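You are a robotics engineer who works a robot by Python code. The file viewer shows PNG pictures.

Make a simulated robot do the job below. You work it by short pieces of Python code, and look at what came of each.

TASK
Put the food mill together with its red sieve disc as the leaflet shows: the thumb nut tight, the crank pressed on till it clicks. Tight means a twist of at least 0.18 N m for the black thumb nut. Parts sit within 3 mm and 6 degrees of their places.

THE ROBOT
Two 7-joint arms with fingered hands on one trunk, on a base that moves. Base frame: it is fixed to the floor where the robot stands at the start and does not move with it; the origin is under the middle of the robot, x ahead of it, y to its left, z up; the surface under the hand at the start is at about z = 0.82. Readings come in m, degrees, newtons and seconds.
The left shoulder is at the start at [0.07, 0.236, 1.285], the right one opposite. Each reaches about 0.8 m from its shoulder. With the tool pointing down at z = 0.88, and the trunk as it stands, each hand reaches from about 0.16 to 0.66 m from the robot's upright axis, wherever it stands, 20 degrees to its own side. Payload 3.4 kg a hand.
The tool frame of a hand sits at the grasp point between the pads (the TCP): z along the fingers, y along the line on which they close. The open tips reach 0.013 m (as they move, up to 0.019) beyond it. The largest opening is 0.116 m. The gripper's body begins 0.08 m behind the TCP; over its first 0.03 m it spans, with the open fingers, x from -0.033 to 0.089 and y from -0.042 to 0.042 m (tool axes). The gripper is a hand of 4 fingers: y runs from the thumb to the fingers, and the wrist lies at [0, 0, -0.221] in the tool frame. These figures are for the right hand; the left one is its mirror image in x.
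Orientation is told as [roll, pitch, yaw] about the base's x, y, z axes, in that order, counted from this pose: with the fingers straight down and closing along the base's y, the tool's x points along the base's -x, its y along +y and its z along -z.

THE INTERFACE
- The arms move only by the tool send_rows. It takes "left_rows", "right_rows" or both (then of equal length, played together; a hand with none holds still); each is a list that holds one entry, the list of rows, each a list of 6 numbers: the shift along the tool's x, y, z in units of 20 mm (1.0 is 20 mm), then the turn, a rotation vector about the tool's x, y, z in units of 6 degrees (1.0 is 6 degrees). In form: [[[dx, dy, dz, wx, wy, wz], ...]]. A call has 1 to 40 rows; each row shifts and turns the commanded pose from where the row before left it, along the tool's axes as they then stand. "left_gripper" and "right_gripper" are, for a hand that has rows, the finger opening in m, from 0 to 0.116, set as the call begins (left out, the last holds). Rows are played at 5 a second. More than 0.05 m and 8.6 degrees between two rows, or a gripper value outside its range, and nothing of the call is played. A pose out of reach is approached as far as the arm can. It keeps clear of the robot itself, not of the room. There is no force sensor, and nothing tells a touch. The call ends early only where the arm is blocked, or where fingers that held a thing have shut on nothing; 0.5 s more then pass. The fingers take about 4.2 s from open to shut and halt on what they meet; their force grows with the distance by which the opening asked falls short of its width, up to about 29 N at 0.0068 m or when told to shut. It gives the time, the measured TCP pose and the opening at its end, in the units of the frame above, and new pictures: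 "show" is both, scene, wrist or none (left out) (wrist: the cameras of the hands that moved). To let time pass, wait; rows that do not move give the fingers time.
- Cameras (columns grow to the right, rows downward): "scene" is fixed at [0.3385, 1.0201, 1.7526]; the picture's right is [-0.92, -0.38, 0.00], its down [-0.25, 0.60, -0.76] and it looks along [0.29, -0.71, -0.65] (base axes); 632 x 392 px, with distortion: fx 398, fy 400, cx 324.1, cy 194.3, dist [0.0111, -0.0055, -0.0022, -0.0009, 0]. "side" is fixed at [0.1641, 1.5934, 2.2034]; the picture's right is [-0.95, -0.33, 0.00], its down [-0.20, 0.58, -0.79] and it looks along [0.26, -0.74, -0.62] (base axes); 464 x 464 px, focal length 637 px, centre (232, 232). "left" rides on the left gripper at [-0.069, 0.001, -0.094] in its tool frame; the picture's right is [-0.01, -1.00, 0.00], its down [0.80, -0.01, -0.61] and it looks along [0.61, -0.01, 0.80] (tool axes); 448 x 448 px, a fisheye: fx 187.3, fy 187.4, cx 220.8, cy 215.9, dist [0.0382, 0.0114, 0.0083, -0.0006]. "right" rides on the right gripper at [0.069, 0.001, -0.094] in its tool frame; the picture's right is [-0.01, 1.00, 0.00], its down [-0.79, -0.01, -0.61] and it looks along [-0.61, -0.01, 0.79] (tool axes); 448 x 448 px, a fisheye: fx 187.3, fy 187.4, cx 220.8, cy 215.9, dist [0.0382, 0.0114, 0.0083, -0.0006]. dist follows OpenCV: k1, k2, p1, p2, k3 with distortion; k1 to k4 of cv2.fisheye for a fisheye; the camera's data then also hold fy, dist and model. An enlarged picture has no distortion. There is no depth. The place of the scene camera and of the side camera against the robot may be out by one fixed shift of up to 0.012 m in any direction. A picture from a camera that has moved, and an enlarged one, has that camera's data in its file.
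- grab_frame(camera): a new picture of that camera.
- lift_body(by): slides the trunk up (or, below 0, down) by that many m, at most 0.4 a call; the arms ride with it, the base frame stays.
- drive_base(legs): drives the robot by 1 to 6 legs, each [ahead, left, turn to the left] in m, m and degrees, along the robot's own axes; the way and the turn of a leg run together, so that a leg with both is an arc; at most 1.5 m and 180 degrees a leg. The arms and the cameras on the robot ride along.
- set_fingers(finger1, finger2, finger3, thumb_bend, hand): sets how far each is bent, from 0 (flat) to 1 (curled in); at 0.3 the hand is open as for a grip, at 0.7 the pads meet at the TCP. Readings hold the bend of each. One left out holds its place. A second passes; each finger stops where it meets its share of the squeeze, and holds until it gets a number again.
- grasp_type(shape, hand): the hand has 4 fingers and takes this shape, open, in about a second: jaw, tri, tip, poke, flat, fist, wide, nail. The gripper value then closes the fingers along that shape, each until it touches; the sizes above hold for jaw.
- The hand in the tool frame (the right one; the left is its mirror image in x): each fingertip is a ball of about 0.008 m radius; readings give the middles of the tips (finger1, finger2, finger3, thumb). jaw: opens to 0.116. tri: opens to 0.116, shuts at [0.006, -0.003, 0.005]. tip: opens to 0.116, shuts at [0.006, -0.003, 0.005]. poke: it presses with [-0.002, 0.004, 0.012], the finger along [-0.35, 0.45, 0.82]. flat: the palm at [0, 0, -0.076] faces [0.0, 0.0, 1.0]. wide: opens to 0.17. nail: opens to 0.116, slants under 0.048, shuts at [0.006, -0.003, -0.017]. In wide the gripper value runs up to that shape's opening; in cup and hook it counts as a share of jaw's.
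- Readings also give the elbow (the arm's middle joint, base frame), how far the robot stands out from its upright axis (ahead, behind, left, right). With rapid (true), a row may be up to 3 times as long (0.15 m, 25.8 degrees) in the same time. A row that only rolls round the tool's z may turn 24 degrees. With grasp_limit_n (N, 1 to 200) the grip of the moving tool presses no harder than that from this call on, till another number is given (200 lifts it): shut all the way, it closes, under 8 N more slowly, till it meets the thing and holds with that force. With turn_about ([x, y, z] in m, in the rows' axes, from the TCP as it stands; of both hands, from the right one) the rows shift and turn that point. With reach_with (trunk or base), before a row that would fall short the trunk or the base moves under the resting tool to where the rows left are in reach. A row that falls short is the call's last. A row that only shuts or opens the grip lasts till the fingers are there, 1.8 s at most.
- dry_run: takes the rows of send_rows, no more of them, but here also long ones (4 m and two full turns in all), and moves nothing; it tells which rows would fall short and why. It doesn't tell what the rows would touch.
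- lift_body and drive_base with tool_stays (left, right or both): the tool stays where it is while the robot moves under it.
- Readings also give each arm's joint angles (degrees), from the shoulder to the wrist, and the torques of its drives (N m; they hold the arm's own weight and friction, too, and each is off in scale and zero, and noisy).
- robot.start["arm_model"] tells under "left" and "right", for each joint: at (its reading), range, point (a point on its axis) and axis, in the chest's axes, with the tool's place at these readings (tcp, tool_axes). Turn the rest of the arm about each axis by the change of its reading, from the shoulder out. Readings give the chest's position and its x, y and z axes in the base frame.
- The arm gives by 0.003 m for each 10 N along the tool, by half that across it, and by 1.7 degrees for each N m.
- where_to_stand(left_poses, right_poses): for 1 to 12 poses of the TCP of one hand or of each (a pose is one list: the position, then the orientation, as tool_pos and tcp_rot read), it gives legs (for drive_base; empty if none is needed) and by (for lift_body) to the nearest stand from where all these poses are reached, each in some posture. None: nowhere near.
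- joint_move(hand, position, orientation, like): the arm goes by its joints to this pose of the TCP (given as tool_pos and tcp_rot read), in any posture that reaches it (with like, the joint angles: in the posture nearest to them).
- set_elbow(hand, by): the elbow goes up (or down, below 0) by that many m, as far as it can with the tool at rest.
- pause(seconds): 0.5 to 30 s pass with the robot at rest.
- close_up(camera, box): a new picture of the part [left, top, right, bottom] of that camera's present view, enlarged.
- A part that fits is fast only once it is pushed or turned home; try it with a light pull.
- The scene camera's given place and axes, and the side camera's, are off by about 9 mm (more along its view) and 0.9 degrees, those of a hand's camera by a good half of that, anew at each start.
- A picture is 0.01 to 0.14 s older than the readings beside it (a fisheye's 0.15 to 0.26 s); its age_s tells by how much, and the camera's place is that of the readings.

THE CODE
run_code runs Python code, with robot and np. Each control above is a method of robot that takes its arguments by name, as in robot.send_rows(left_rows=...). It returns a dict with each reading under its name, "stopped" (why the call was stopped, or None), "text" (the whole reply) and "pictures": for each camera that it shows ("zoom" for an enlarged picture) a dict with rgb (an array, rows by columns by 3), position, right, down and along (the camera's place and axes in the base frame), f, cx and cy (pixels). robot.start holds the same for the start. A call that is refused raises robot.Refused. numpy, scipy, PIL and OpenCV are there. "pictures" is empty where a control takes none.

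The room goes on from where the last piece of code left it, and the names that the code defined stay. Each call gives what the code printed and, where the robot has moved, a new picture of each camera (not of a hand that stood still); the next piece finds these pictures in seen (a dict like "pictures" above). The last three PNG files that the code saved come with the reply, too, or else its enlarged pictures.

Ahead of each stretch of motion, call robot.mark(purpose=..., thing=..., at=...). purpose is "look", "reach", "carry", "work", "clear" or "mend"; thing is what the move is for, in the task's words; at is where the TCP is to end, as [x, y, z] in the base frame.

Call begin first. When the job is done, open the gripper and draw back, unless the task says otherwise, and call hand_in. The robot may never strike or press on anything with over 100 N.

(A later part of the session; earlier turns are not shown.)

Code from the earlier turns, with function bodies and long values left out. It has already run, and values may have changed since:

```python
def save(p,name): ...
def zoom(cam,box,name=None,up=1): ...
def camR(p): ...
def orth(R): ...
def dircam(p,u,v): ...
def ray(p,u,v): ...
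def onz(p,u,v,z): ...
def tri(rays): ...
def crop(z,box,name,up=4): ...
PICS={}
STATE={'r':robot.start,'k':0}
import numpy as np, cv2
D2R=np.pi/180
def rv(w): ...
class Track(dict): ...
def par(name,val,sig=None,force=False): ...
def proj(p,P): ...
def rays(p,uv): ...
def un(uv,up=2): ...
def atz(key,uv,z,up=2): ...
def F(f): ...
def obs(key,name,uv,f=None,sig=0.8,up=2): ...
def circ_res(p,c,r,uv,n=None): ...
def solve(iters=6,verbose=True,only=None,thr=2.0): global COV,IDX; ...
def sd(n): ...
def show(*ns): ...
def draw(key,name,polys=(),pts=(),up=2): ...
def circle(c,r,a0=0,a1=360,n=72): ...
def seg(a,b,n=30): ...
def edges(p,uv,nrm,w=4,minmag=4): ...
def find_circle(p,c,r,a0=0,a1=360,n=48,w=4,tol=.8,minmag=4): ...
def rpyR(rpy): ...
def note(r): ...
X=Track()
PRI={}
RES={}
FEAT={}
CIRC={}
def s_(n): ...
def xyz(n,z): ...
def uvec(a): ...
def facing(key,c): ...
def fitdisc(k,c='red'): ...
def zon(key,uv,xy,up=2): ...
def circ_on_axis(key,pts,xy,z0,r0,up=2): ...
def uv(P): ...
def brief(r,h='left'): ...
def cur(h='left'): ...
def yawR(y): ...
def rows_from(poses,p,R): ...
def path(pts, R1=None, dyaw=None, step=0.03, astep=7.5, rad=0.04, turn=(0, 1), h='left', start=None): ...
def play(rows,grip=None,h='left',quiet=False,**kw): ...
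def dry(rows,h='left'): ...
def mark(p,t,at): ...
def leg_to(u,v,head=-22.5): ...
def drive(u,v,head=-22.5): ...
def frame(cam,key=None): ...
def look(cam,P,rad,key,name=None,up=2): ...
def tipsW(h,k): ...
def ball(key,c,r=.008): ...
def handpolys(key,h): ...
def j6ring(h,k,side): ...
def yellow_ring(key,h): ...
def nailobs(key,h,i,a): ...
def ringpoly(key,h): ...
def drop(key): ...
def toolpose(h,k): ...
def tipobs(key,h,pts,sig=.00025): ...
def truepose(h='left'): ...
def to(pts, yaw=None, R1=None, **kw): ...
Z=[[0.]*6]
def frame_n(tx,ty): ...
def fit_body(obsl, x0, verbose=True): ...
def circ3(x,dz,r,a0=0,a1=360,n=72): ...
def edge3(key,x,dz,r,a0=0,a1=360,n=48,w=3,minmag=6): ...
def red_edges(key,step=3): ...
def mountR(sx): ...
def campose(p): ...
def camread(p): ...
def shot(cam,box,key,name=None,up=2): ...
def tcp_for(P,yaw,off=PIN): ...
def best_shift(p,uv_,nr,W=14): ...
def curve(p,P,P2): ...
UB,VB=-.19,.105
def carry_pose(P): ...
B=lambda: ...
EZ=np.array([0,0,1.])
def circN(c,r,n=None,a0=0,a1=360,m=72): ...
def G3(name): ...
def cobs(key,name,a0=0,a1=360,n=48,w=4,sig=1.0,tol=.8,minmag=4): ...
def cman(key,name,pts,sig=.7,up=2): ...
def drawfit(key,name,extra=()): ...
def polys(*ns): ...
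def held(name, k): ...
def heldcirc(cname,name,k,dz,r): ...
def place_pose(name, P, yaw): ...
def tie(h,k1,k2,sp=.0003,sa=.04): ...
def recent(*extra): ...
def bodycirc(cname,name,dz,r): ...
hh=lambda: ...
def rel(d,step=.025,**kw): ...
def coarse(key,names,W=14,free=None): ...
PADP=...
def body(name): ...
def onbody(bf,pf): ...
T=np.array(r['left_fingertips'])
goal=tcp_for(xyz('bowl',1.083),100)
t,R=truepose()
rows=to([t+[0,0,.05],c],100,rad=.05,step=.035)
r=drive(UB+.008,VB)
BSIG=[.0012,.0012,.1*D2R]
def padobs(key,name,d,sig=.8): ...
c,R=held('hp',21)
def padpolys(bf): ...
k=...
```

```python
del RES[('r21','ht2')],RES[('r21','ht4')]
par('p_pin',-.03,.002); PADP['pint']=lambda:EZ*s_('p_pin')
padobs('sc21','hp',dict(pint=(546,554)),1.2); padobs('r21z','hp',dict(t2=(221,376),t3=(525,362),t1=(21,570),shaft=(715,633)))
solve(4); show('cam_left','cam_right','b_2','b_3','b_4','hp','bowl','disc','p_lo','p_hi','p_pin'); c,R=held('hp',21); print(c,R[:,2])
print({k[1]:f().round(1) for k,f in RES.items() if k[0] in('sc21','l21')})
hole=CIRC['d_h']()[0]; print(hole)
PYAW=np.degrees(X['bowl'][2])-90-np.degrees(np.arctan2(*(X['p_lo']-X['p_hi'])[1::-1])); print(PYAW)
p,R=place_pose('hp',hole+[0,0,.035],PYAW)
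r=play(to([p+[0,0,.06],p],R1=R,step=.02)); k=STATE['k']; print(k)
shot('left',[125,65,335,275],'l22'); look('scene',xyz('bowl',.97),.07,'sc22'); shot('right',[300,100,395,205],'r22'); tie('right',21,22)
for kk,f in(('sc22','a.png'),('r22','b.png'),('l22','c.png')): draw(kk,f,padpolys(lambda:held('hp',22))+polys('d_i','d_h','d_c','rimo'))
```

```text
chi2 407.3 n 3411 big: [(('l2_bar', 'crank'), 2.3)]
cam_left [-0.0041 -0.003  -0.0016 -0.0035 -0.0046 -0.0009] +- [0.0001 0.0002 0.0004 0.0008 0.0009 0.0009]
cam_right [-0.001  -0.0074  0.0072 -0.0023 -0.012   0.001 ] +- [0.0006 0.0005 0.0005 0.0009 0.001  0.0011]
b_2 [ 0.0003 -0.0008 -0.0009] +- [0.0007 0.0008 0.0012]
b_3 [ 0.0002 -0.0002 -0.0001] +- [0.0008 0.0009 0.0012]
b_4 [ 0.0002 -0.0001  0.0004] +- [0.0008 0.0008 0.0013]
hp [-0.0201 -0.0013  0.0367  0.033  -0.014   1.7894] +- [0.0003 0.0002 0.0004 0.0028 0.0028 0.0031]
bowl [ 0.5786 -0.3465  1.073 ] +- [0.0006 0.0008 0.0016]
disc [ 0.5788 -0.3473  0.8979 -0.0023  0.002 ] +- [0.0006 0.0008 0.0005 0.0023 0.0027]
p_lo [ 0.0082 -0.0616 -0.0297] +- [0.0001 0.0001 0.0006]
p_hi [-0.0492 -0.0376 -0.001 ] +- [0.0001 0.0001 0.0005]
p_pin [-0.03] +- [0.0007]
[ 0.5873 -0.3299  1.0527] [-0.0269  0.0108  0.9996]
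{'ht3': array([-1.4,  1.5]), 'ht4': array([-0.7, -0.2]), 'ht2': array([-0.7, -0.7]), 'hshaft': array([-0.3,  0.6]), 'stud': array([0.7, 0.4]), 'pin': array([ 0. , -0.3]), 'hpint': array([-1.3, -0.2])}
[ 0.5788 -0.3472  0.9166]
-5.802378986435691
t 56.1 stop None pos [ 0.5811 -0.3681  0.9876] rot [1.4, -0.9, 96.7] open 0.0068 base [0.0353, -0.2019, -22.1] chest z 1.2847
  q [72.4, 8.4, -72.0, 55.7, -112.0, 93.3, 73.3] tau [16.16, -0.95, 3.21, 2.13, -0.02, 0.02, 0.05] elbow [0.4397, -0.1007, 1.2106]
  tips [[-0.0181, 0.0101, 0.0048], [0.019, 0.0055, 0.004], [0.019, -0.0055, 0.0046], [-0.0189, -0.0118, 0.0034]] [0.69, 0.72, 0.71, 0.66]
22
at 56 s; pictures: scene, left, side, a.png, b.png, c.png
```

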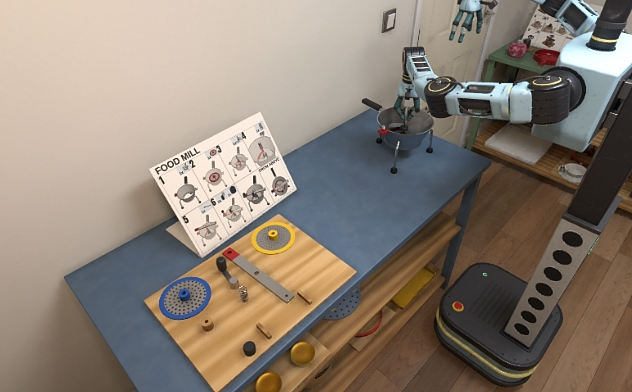

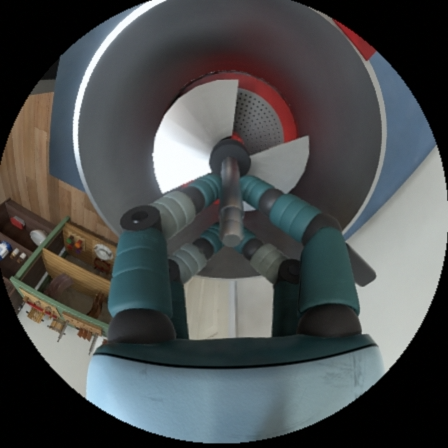

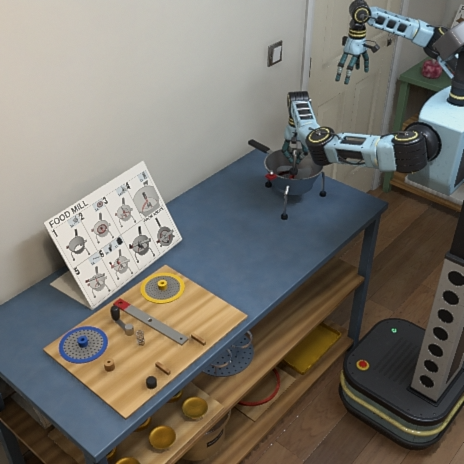

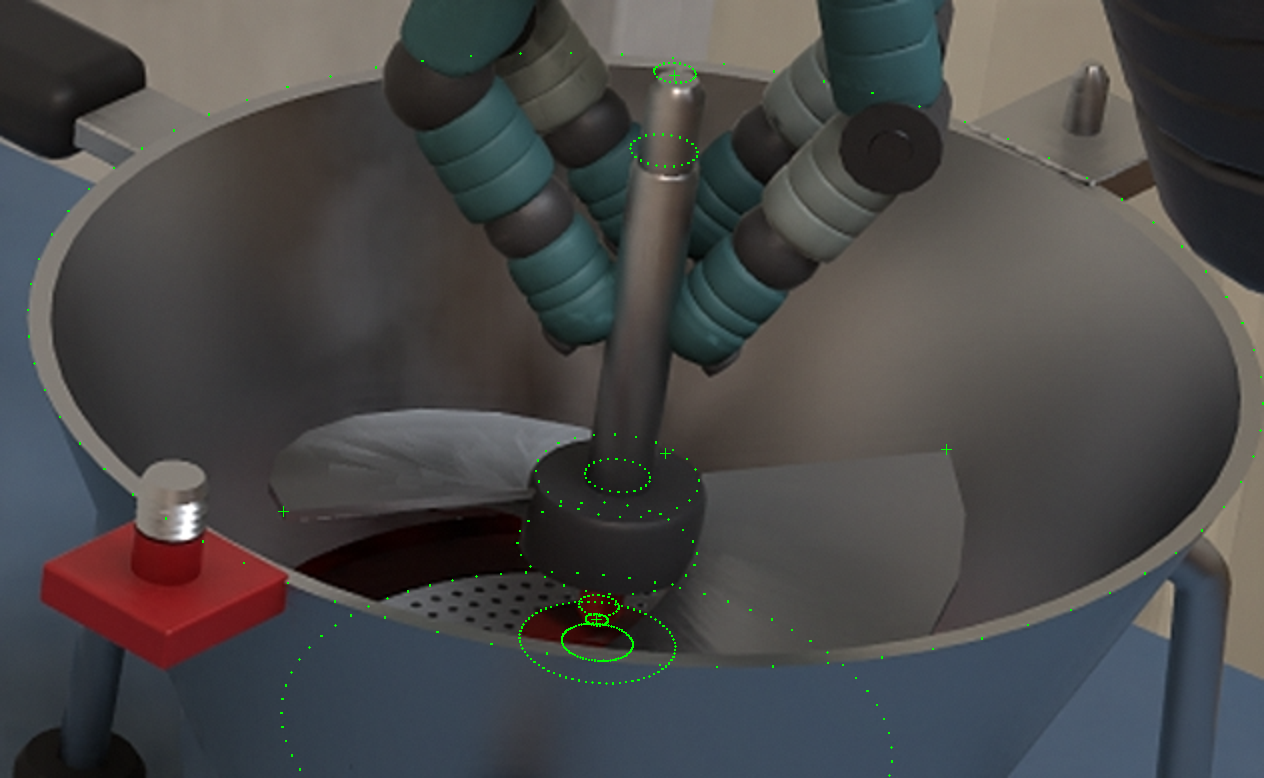

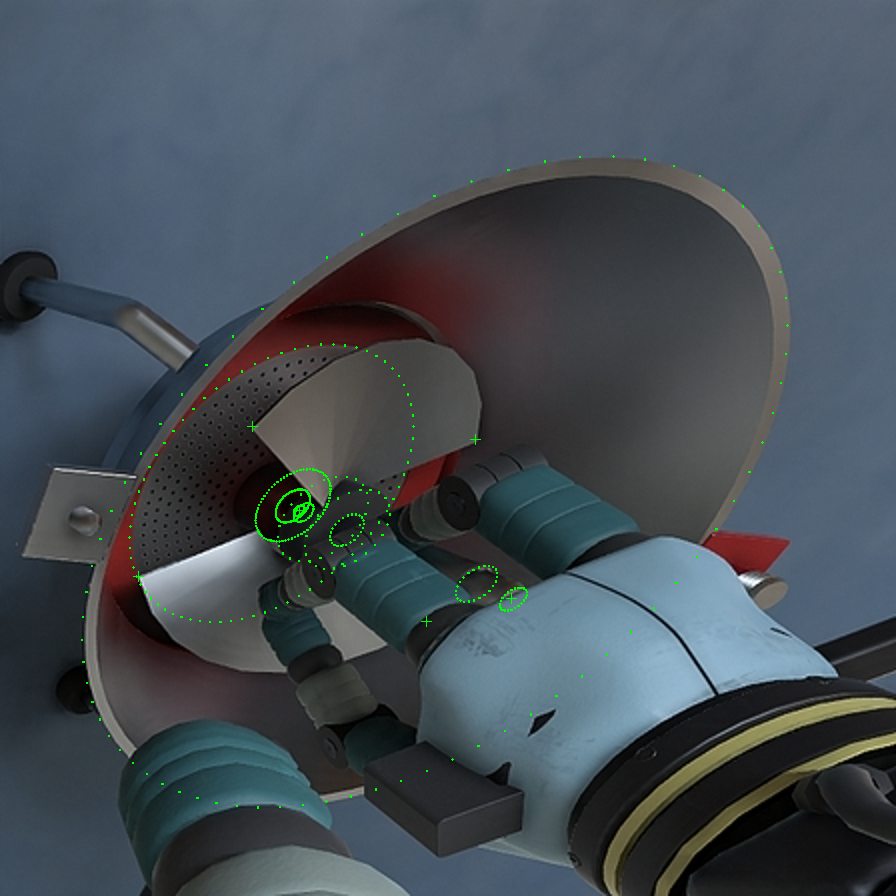

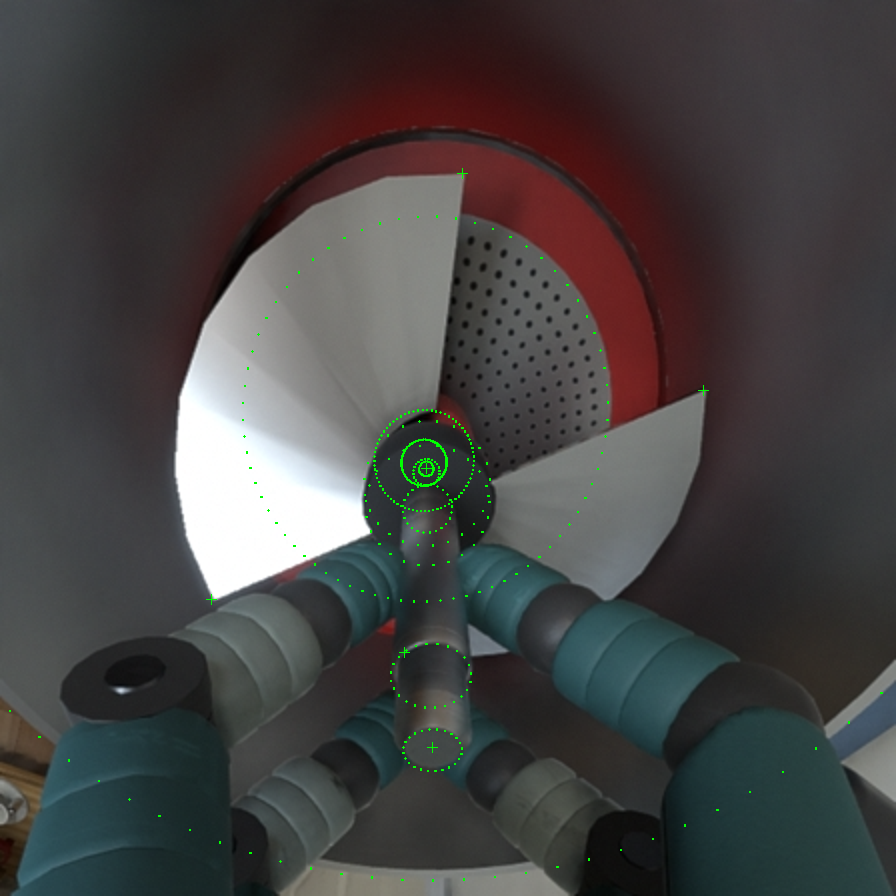

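```python
padobs('sc22','hp',dict(shaft=(678,75),t2=(951,451),t4=(289,513),pint=(603,622)),1.2); padobs('r22','hp',dict(t2=(255,426),t3=(478,438),t1=(140,576)))
solve(3,False,only=recent()); print(cobs('l22','d_i',30,100,w=2.5,n=16),[cobs('r22',n,w=1.8) for n in('rimo','rimi')]); solve(3,False,only=recent())
c,R=held('hp',22); print('pin-hole',c-.03*R[:,2]-hole,R[:,2])
p,R=place_pose('hp',hole+[0,0,.0150],PYAW)
r=play(to([p+[0,0,.018],p],R1=R,step=.004,rad=.002,turn=(0,.2))); k=STATE['k']; print(k)
shot('left',[125,65,335,275],'l23'); look('scene',xyz('bowl',.97),.07,'sc23'); shot('right',[300,100,395,205],'r23'); tie('right',22,23)
par('pad',[*(hole+[0,0,.015]),0,0,PYAW*D2R],[.003]*3+[.05]*3)
for kk,f in(('sc23','a.png'),('r23','b.png')): draw(kk,f,padpolys(lambda:body('pad'))+polys('rimo'))
draw('l23','c.png',padpolys(lambda:held('hp',23))+polys('d_i'))
```

```text
8 [30, 32]
pin-hole [-0.0002 -0.0006  0.0044] [-0.0017 -0.0001  1.    ]
t 57.7 stop None pos [ 0.5816 -0.3681  0.9691] rot [1.3, -0.9, 96.7] open 0.0068 base [0.0353, -0.2019, -22.1] chest z 1.2847
  q [71.0, 7.9, -72.9, 54.2, -112.7, 91.2, 72.7] tau [16.23, -1.95, 3.14, 1.56, 0.03, 0.0, -0.03] elbow [0.4343, -0.1039, 1.2036]
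  tips [[-0.0181, 0.0101, 0.0048], [0.019, 0.0055, 0.004], [0.019, -0.0055, 0.0046], [-0.0189, -0.0118, 0.0034]] [0.69, 0.72, 0.71, 0.66]
23
at 58 s; pictures: scene, left, side, a.png, b.png, c.png
```

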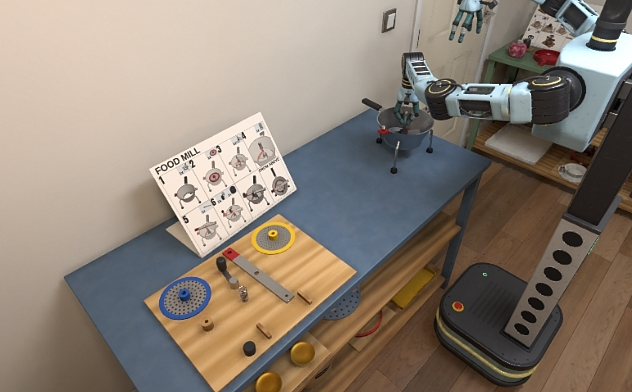

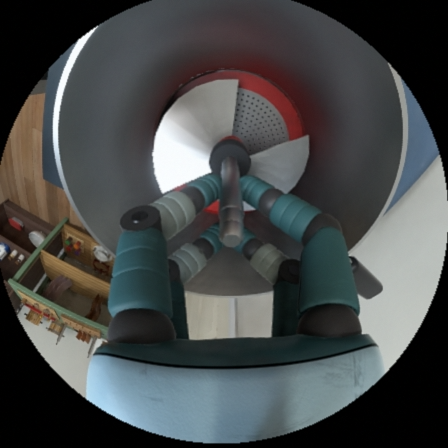

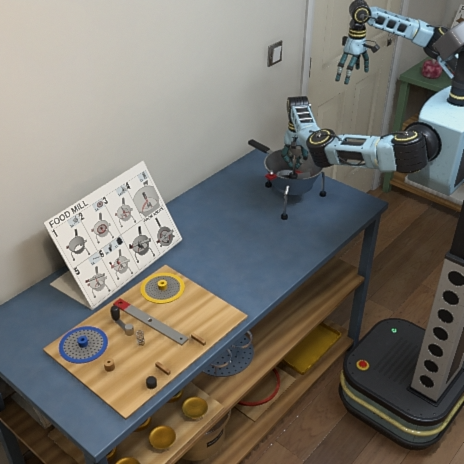

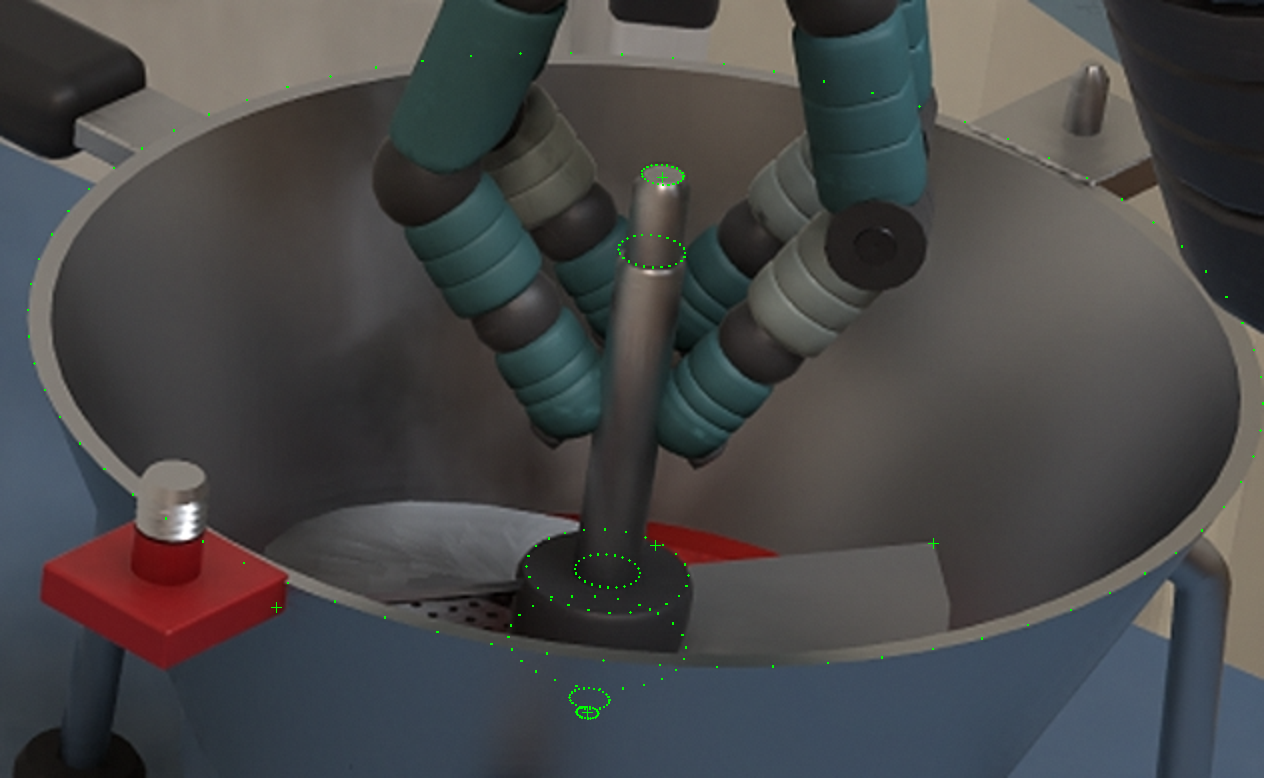

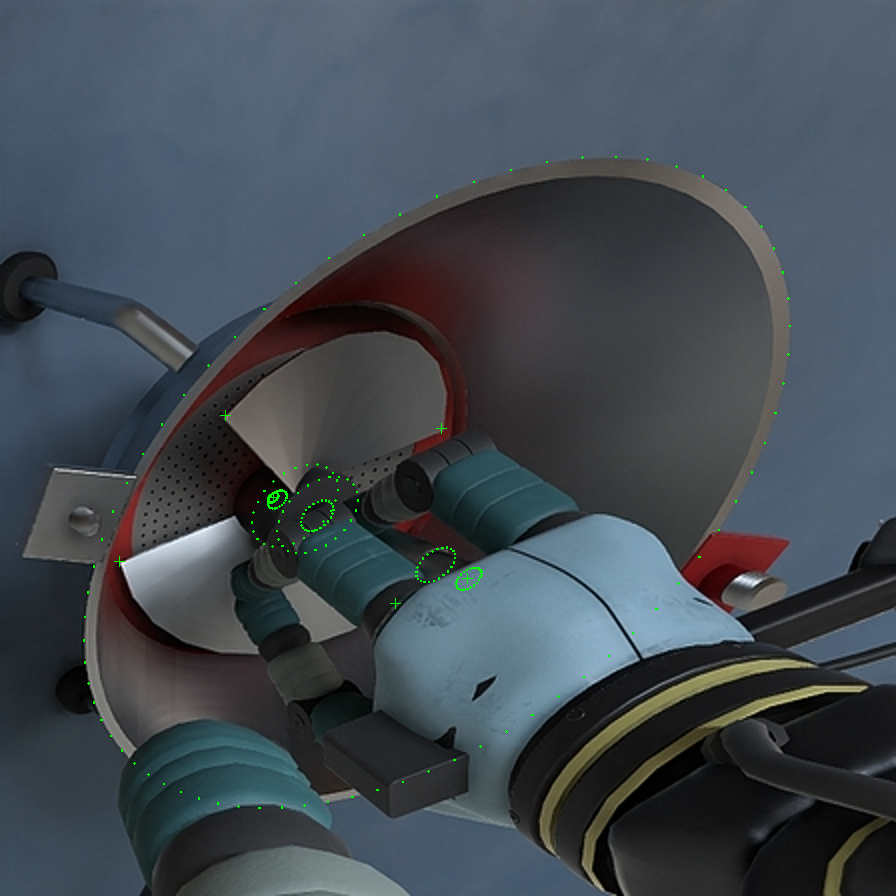

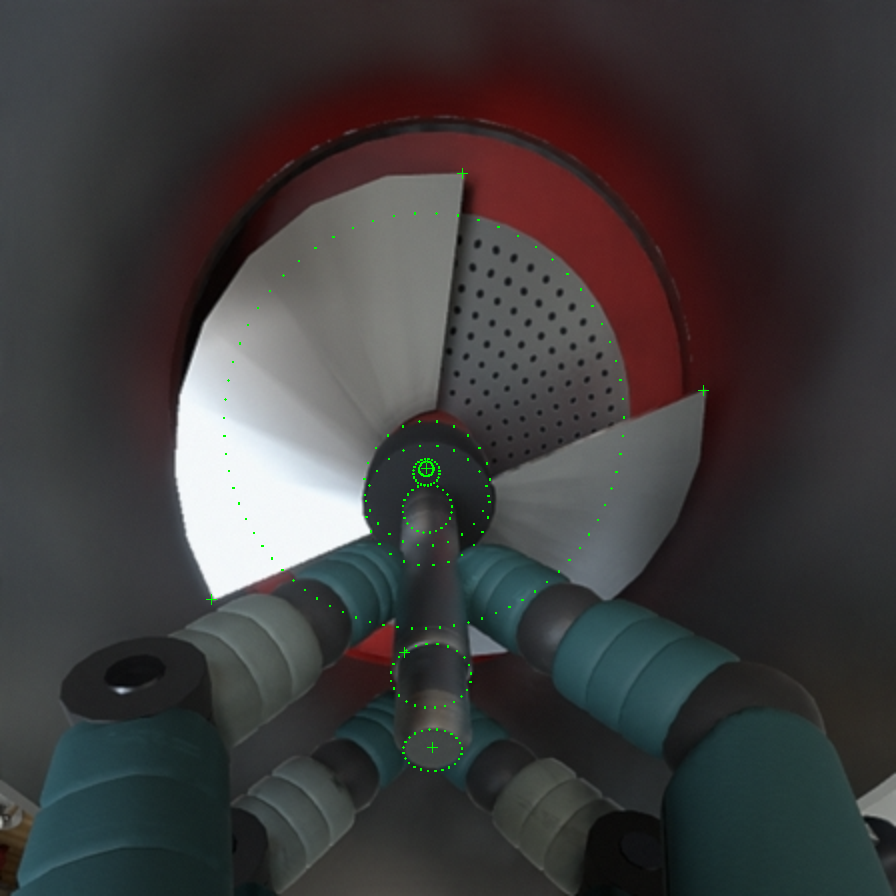

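```python
t,R=truepose(); mark('clear','paddle',t+[0,0,.09])
r=play(Z,.04,quiet=True); t,R=truepose(); r=play(to([t+[0,0,.09]],100,step=.022)); k=STATE['k']; print(k)
shot('left',[118,25,335,240],'l25'); look('left',xyz('bowl',.96),.06,'l25z'); look('scene',xyz('bowl',.97),.07,'sc25'); shot('right',[300,100,395,205],'r25'); tie('right',23,25); look('left',FEAT['stud']()-[0,0,.01],.022,'l25s')
print(coarse('l25',['rimo','rimi'])); print([cobs(k,n,w=1.8) for k in('l25','r25') for n in('rimo','rimi')]); solve(3,False,only=recent()); print(cobs('l25s','c_stud',w=3,n=24,sig=1.5)); solve(3,False,only=recent())
for kk,f in(('sc25','a.png'),('r25','b.png'),('l25z','c.png')): draw(kk,f,padpolys(lambda:body('pad'))+polys('rimo','d_i'))
```

```text
t 60.6 stop None pos [ 0.5804 -0.3666  1.0582] rot [-0.2, 0.0, 100.1] open 0.0407 base [0.0353, -0.2019, -22.1] chest z 1.2847
  q [78.0, 10.7, -69.4, 62.0, -109.5, 99.9, 79.8] tau [16.25, -1.31, 3.46, 1.08, 0.12, 0.1, -0.06] elbow [0.4463, -0.0912, 1.2366]
  tips [[-0.0187, 0.0282, 0.0043], [0.0185, 0.0277, 0.0052], [0.019, -0.0268, 0.0055], [-0.0184, -0.0281, 0.0039]] [0.56, 0.56, 0.57, 0.56]
25
[ 3. -5.]
[12, 22, 31, 31]
13
at 61 s; pictures: scene, left, side, a.png, b.png, c.png
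```

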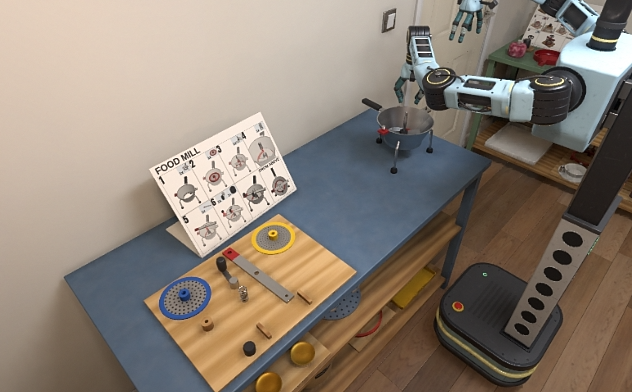

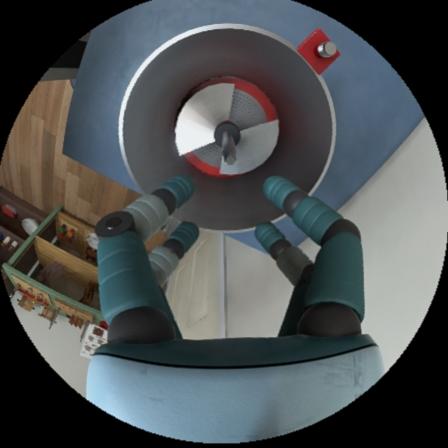

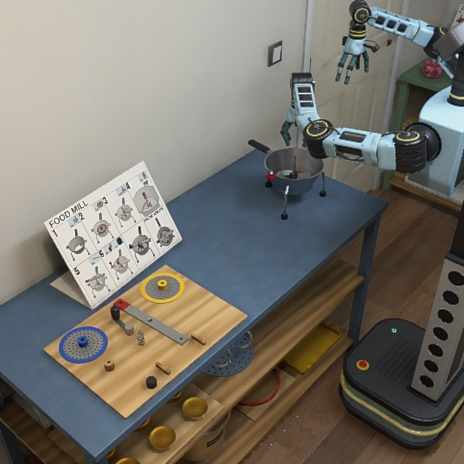

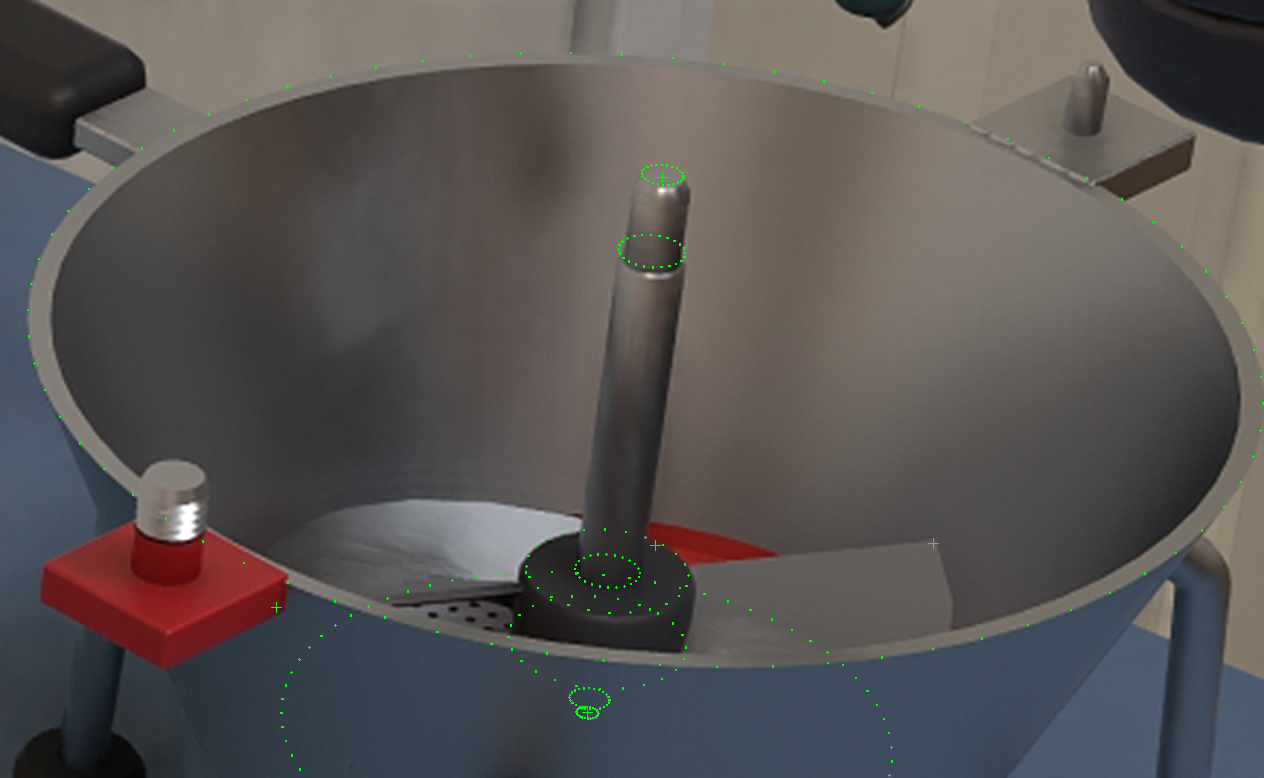

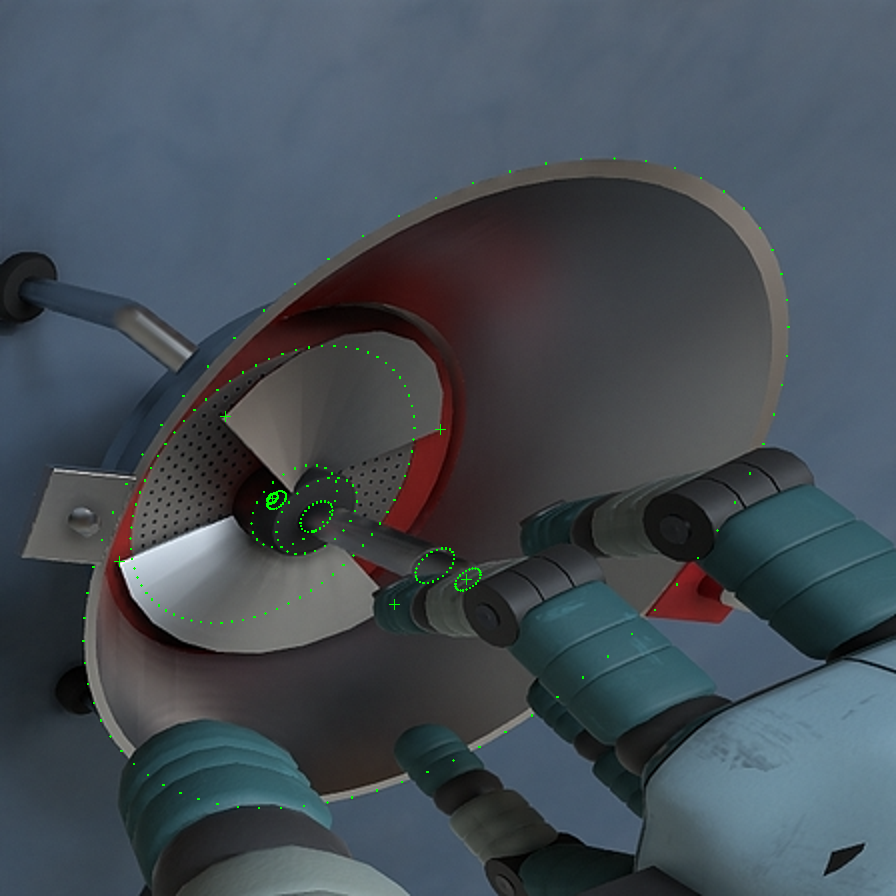

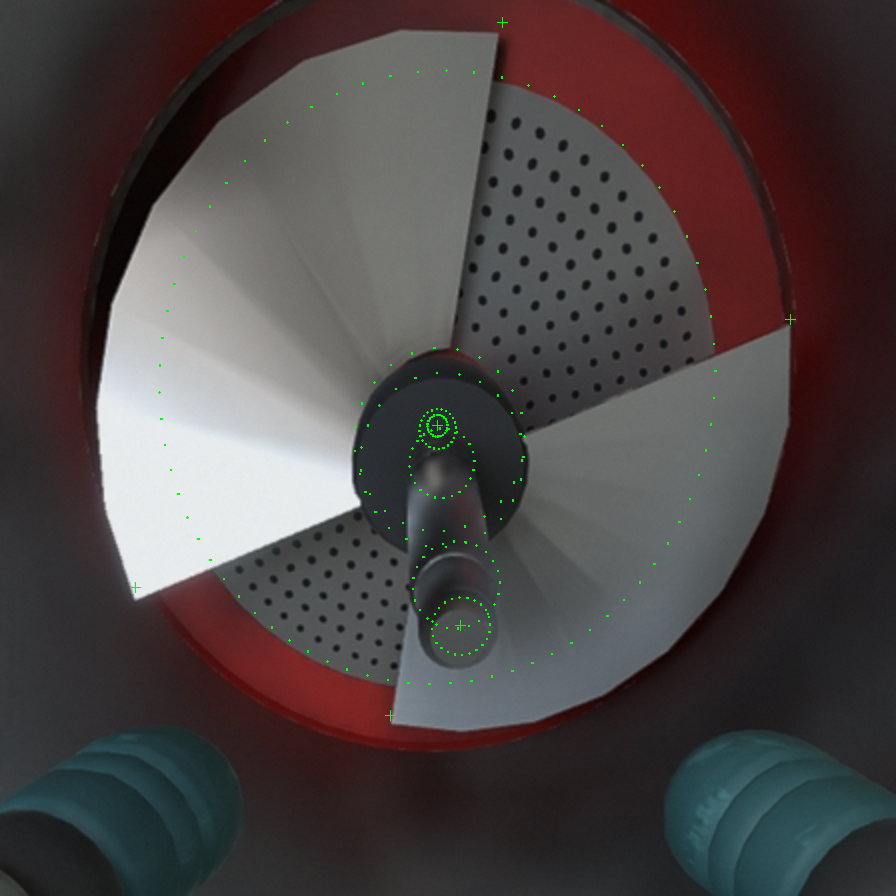

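```python
drop('l25'); drop('l25s')
def padobsW(key,name,d,sig=.8):
    for n,a in d.items(): obs(key,'w'+n,a,onbody(lambda:body(name),PADP[n]),sig)
padobsW('l25z','pad',dict(t3=(498,33),t4=(789,326),t2=(135,601),t1=(392,723),shaft=(459,635))); padobsW('sc25','pad',dict(shaft=(663,177),t2=(937,543))); padobsW('r25','pad',dict(t2=(224,415),t3=(440,427),t1=(119,562)))
solve(3,False,only=recent('pad')); print([cobs('l25',n,w=1.8) for n in('rimo','rimi')],cobs('l25s','c_stud',w=4,n=24,sig=1.5)); solve(3,only=recent('pad')); print(X['pad'],X['pad'][3:]/D2R)
SHAFT=onbody(lambda:body('pad'),PADP['shaft']); print(SHAFT())
g=tcp_for(xyz('spring',.864),65); mark('reach','spring',g)
r=drive(.25,.105)
rows=to([g*[1,1,0]+[0,0,.98],g+[0,0,.05]],65,step=.04,rad=.06); dry(rows)
r=play(rows,.036); k=STATE['k']; print(k)
look('left',xyz('spring',.855),.035,'l27'); shot('left',[110,60,400,290],'l27w')
par('r_spr',.0105,.002); CIRC['s_top']=lambda:(X['spring'],s_('r_spr')); CIRC['s_bot']=lambda:(xyz('spring',.83),s_('r_spr')); par('r_ct',.0108,.002); CIRC['c_top']=lambda:(X['crank'],s_('r_ct'))
look('left',X['crank'],.03,'l27c')
draw('l27','a.png',polys('s_top','s_bot')); draw('l27c','b.png',polys('c_top'))
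```

```text
[25, 30] 11
chi2 460.7 n 3697 big: [(('l2_bar', 'crank'), 2.3)]
[ 0.5787 -0.3477  0.9316 -0.0019  0.0006 -0.0962] [-0.1099  0.0371 -5.511 ]
[ 0.5788 -0.3475  1.0111]
leg [-0.0018  0.423   0.    ] uv [0.2512 0.1077]
t 63.8 stop None pos [0.7424 0.0265 1.0571] rot [-0.1, 0.1, 99.8] open 0.0407 base [0.1957, 0.1908, -22.6] chest z 1.2847
  q [77.9, 10.8, -69.4, 62.2, -109.5, 99.9, 79.9] tau [15.79, -0.73, 3.44, 1.41, 0.04, -0.01, -0.01] elbow [0.6088, 0.2988, 1.2386]
  tips [[-0.0187, 0.0282, 0.0043], [0.0185, 0.0277, 0.0052], [0.019, -0.0268, 0.0055], [-0.0184, -0.0281, 0.0039]] [0.56, 0.56, 0.57, 0.56]
16 rows: every row is in reach
left fingertips at the last pose, as now bent (base frame): [[0.779, 0.506, 0.915], [0.763, 0.471, 0.914], [0.814, 0.448, 0.914], [0.83, 0.482, 0.915]]
t 68.3 stop None pos [0.797  0.4753 0.92  ] rot [-0.1, 0.0, 64.8] open 0.0366 base [0.1957, 0.1908, -22.6] chest z 1.2845
  q [50.4, 75.1, -66.8, 81.8, -97.5, 73.3, 3.2] tau [8.85, 6.34, 3.86, -0.19, -0.04, 0.0, 0.03] elbow [0.5244, 0.5863, 1.2315]
  tips [[-0.019, 0.0254, 0.0044], [0.0191, 0.0259, 0.0049], [0.0194, -0.0255, 0.004], [-0.019, -0.026, 0.0039]] [0.58, 0.58, 0.58, 0.57]
27
at 68 s; pictures: scene, right, left, side, a.png, b.png
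```

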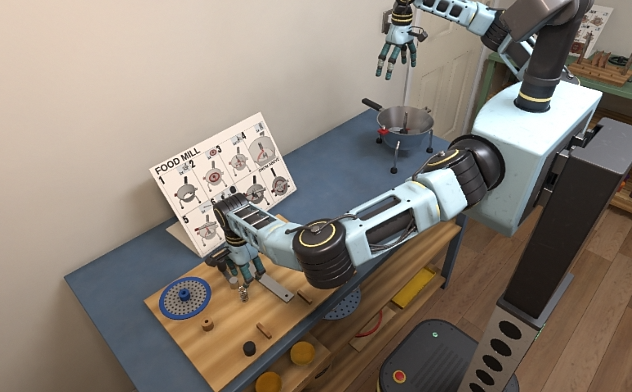

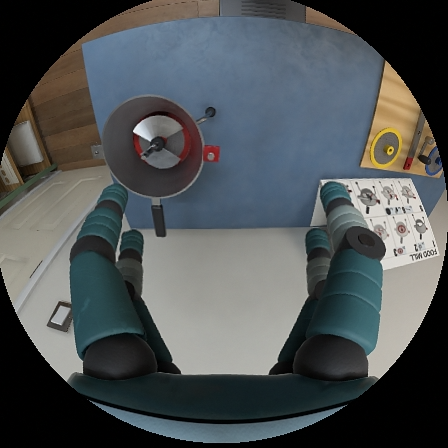

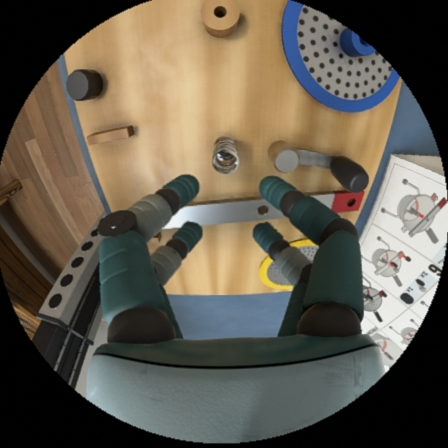

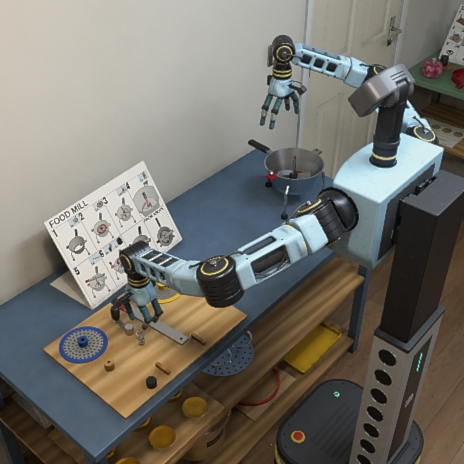

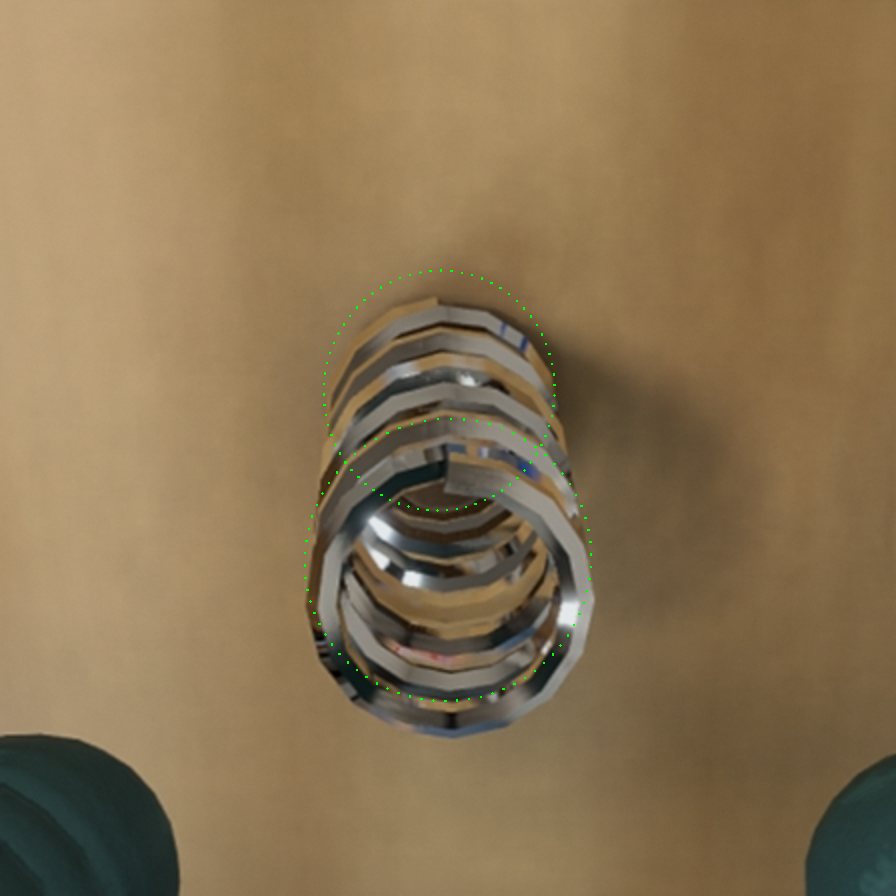

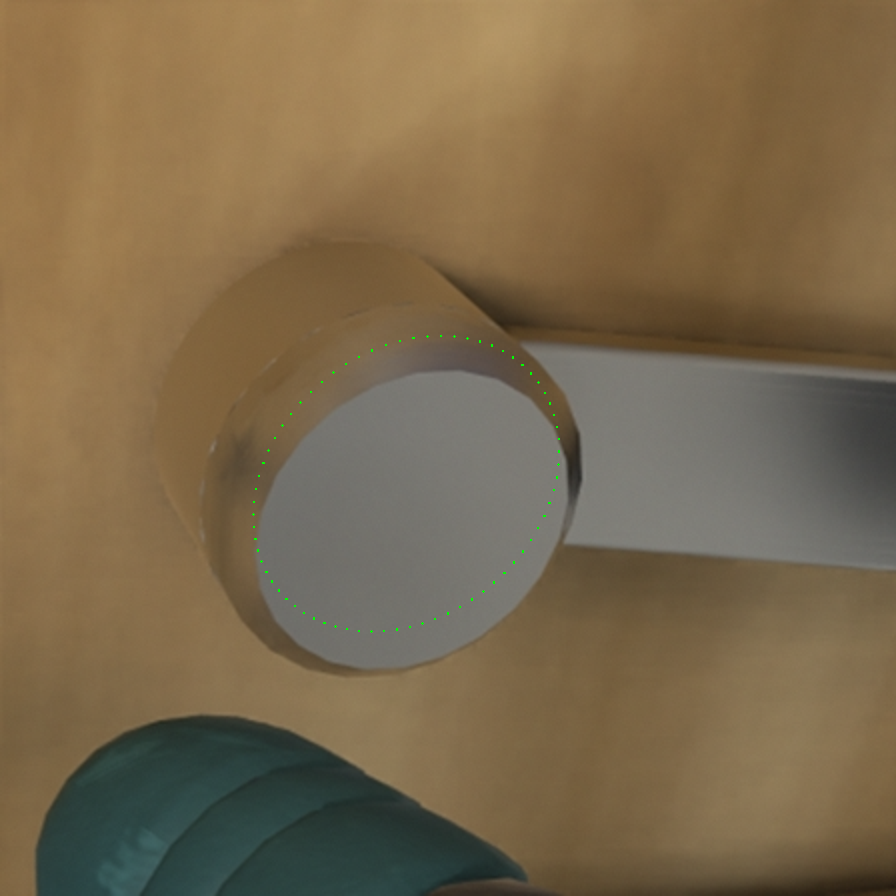

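```python
obs('l27c','crank',(412,520),sig=1.5); cman('l27','s_top',[(305,600),(594,600),(450,737)],sig=3); solve(3,False,only=recent())
look('left',FEAT['bh2'](),.02,'l27h'); look('left',FEAT['bh1'](),.03,'l27h1'); look('left',X['nut'],.03,'l27n')
print(cobs('l27c','c_top',w=4,n=30,sig=1.5),cobs('l16c','c_top',w=3,n=24),cobs('sc_crank','c_top',w=3,n=24),cobs('l27h','c_bh2',w=7,n=24,sig=2),cobs('l27h1','c_bh1',w=7,n=24,sig=2))
solve(3,only=recent('crank','r_ct','spring')); show('n_left_27','spring','crank','r_ct'); drawfit('l27h','b.png'); draw('l27n','c.png',polys('nut'))
g=tcp_for(xyz('spring',.863),65); t,R=truepose(); print(g-t)
r=play(to([g+[0,0,.03],g],65,step=.012)); k=STATE['k']
shot('left',[160,120,300,260],'l28'); draw('l28','a.png',polys('s_top','s_bot')+[ball('l28',c) for c in tipsW('left',k)])
```

```text
30 22 24 24 18
chi2 485.8 n 3826 big: [(('l2_bar', 'crank'), 3.0)]
n_left_27 [ 0.0008  0.0016 -0.0016 -0.0002  0.0013 -0.0001] +- [0.0001 0.0001 0.0002 0.0011 0.001  0.0008]
spring [0.8045 0.4948 0.8732] +- [0.0002 0.0002 0.0003]
crank [0.8539 0.4664 0.8549] +- [0.0001 0.0001 0.0002]
r_ct [0.011] +- [0.]
[-0.0013  0.0007 -0.0504]
t 69.9 stop None pos [0.7948 0.479  0.8703] rot [-0.1, 0.0, 64.8] open 0.0366 base [0.1957, 0.1908, -22.6] chest z 1.2845
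  q [46.3, 71.1, -68.6, 76.3, -98.5, 67.0, 1.8] tau [9.47, 6.8, 3.68, -0.54, 0.02, 0.04, -0.05] elbow [0.527, 0.5767, 1.2129]
  tips [[-0.019, 0.0254, 0.0044], [0.0191, 0.0259, 0.0049], [0.0194, -0.0255, 0.004], [-0.019, -0.026, 0.0039]] [0.58, 0.58, 0.58, 0.57]
at 70 s; pictures: scene, left, side, b.png, c.png, a.png
```

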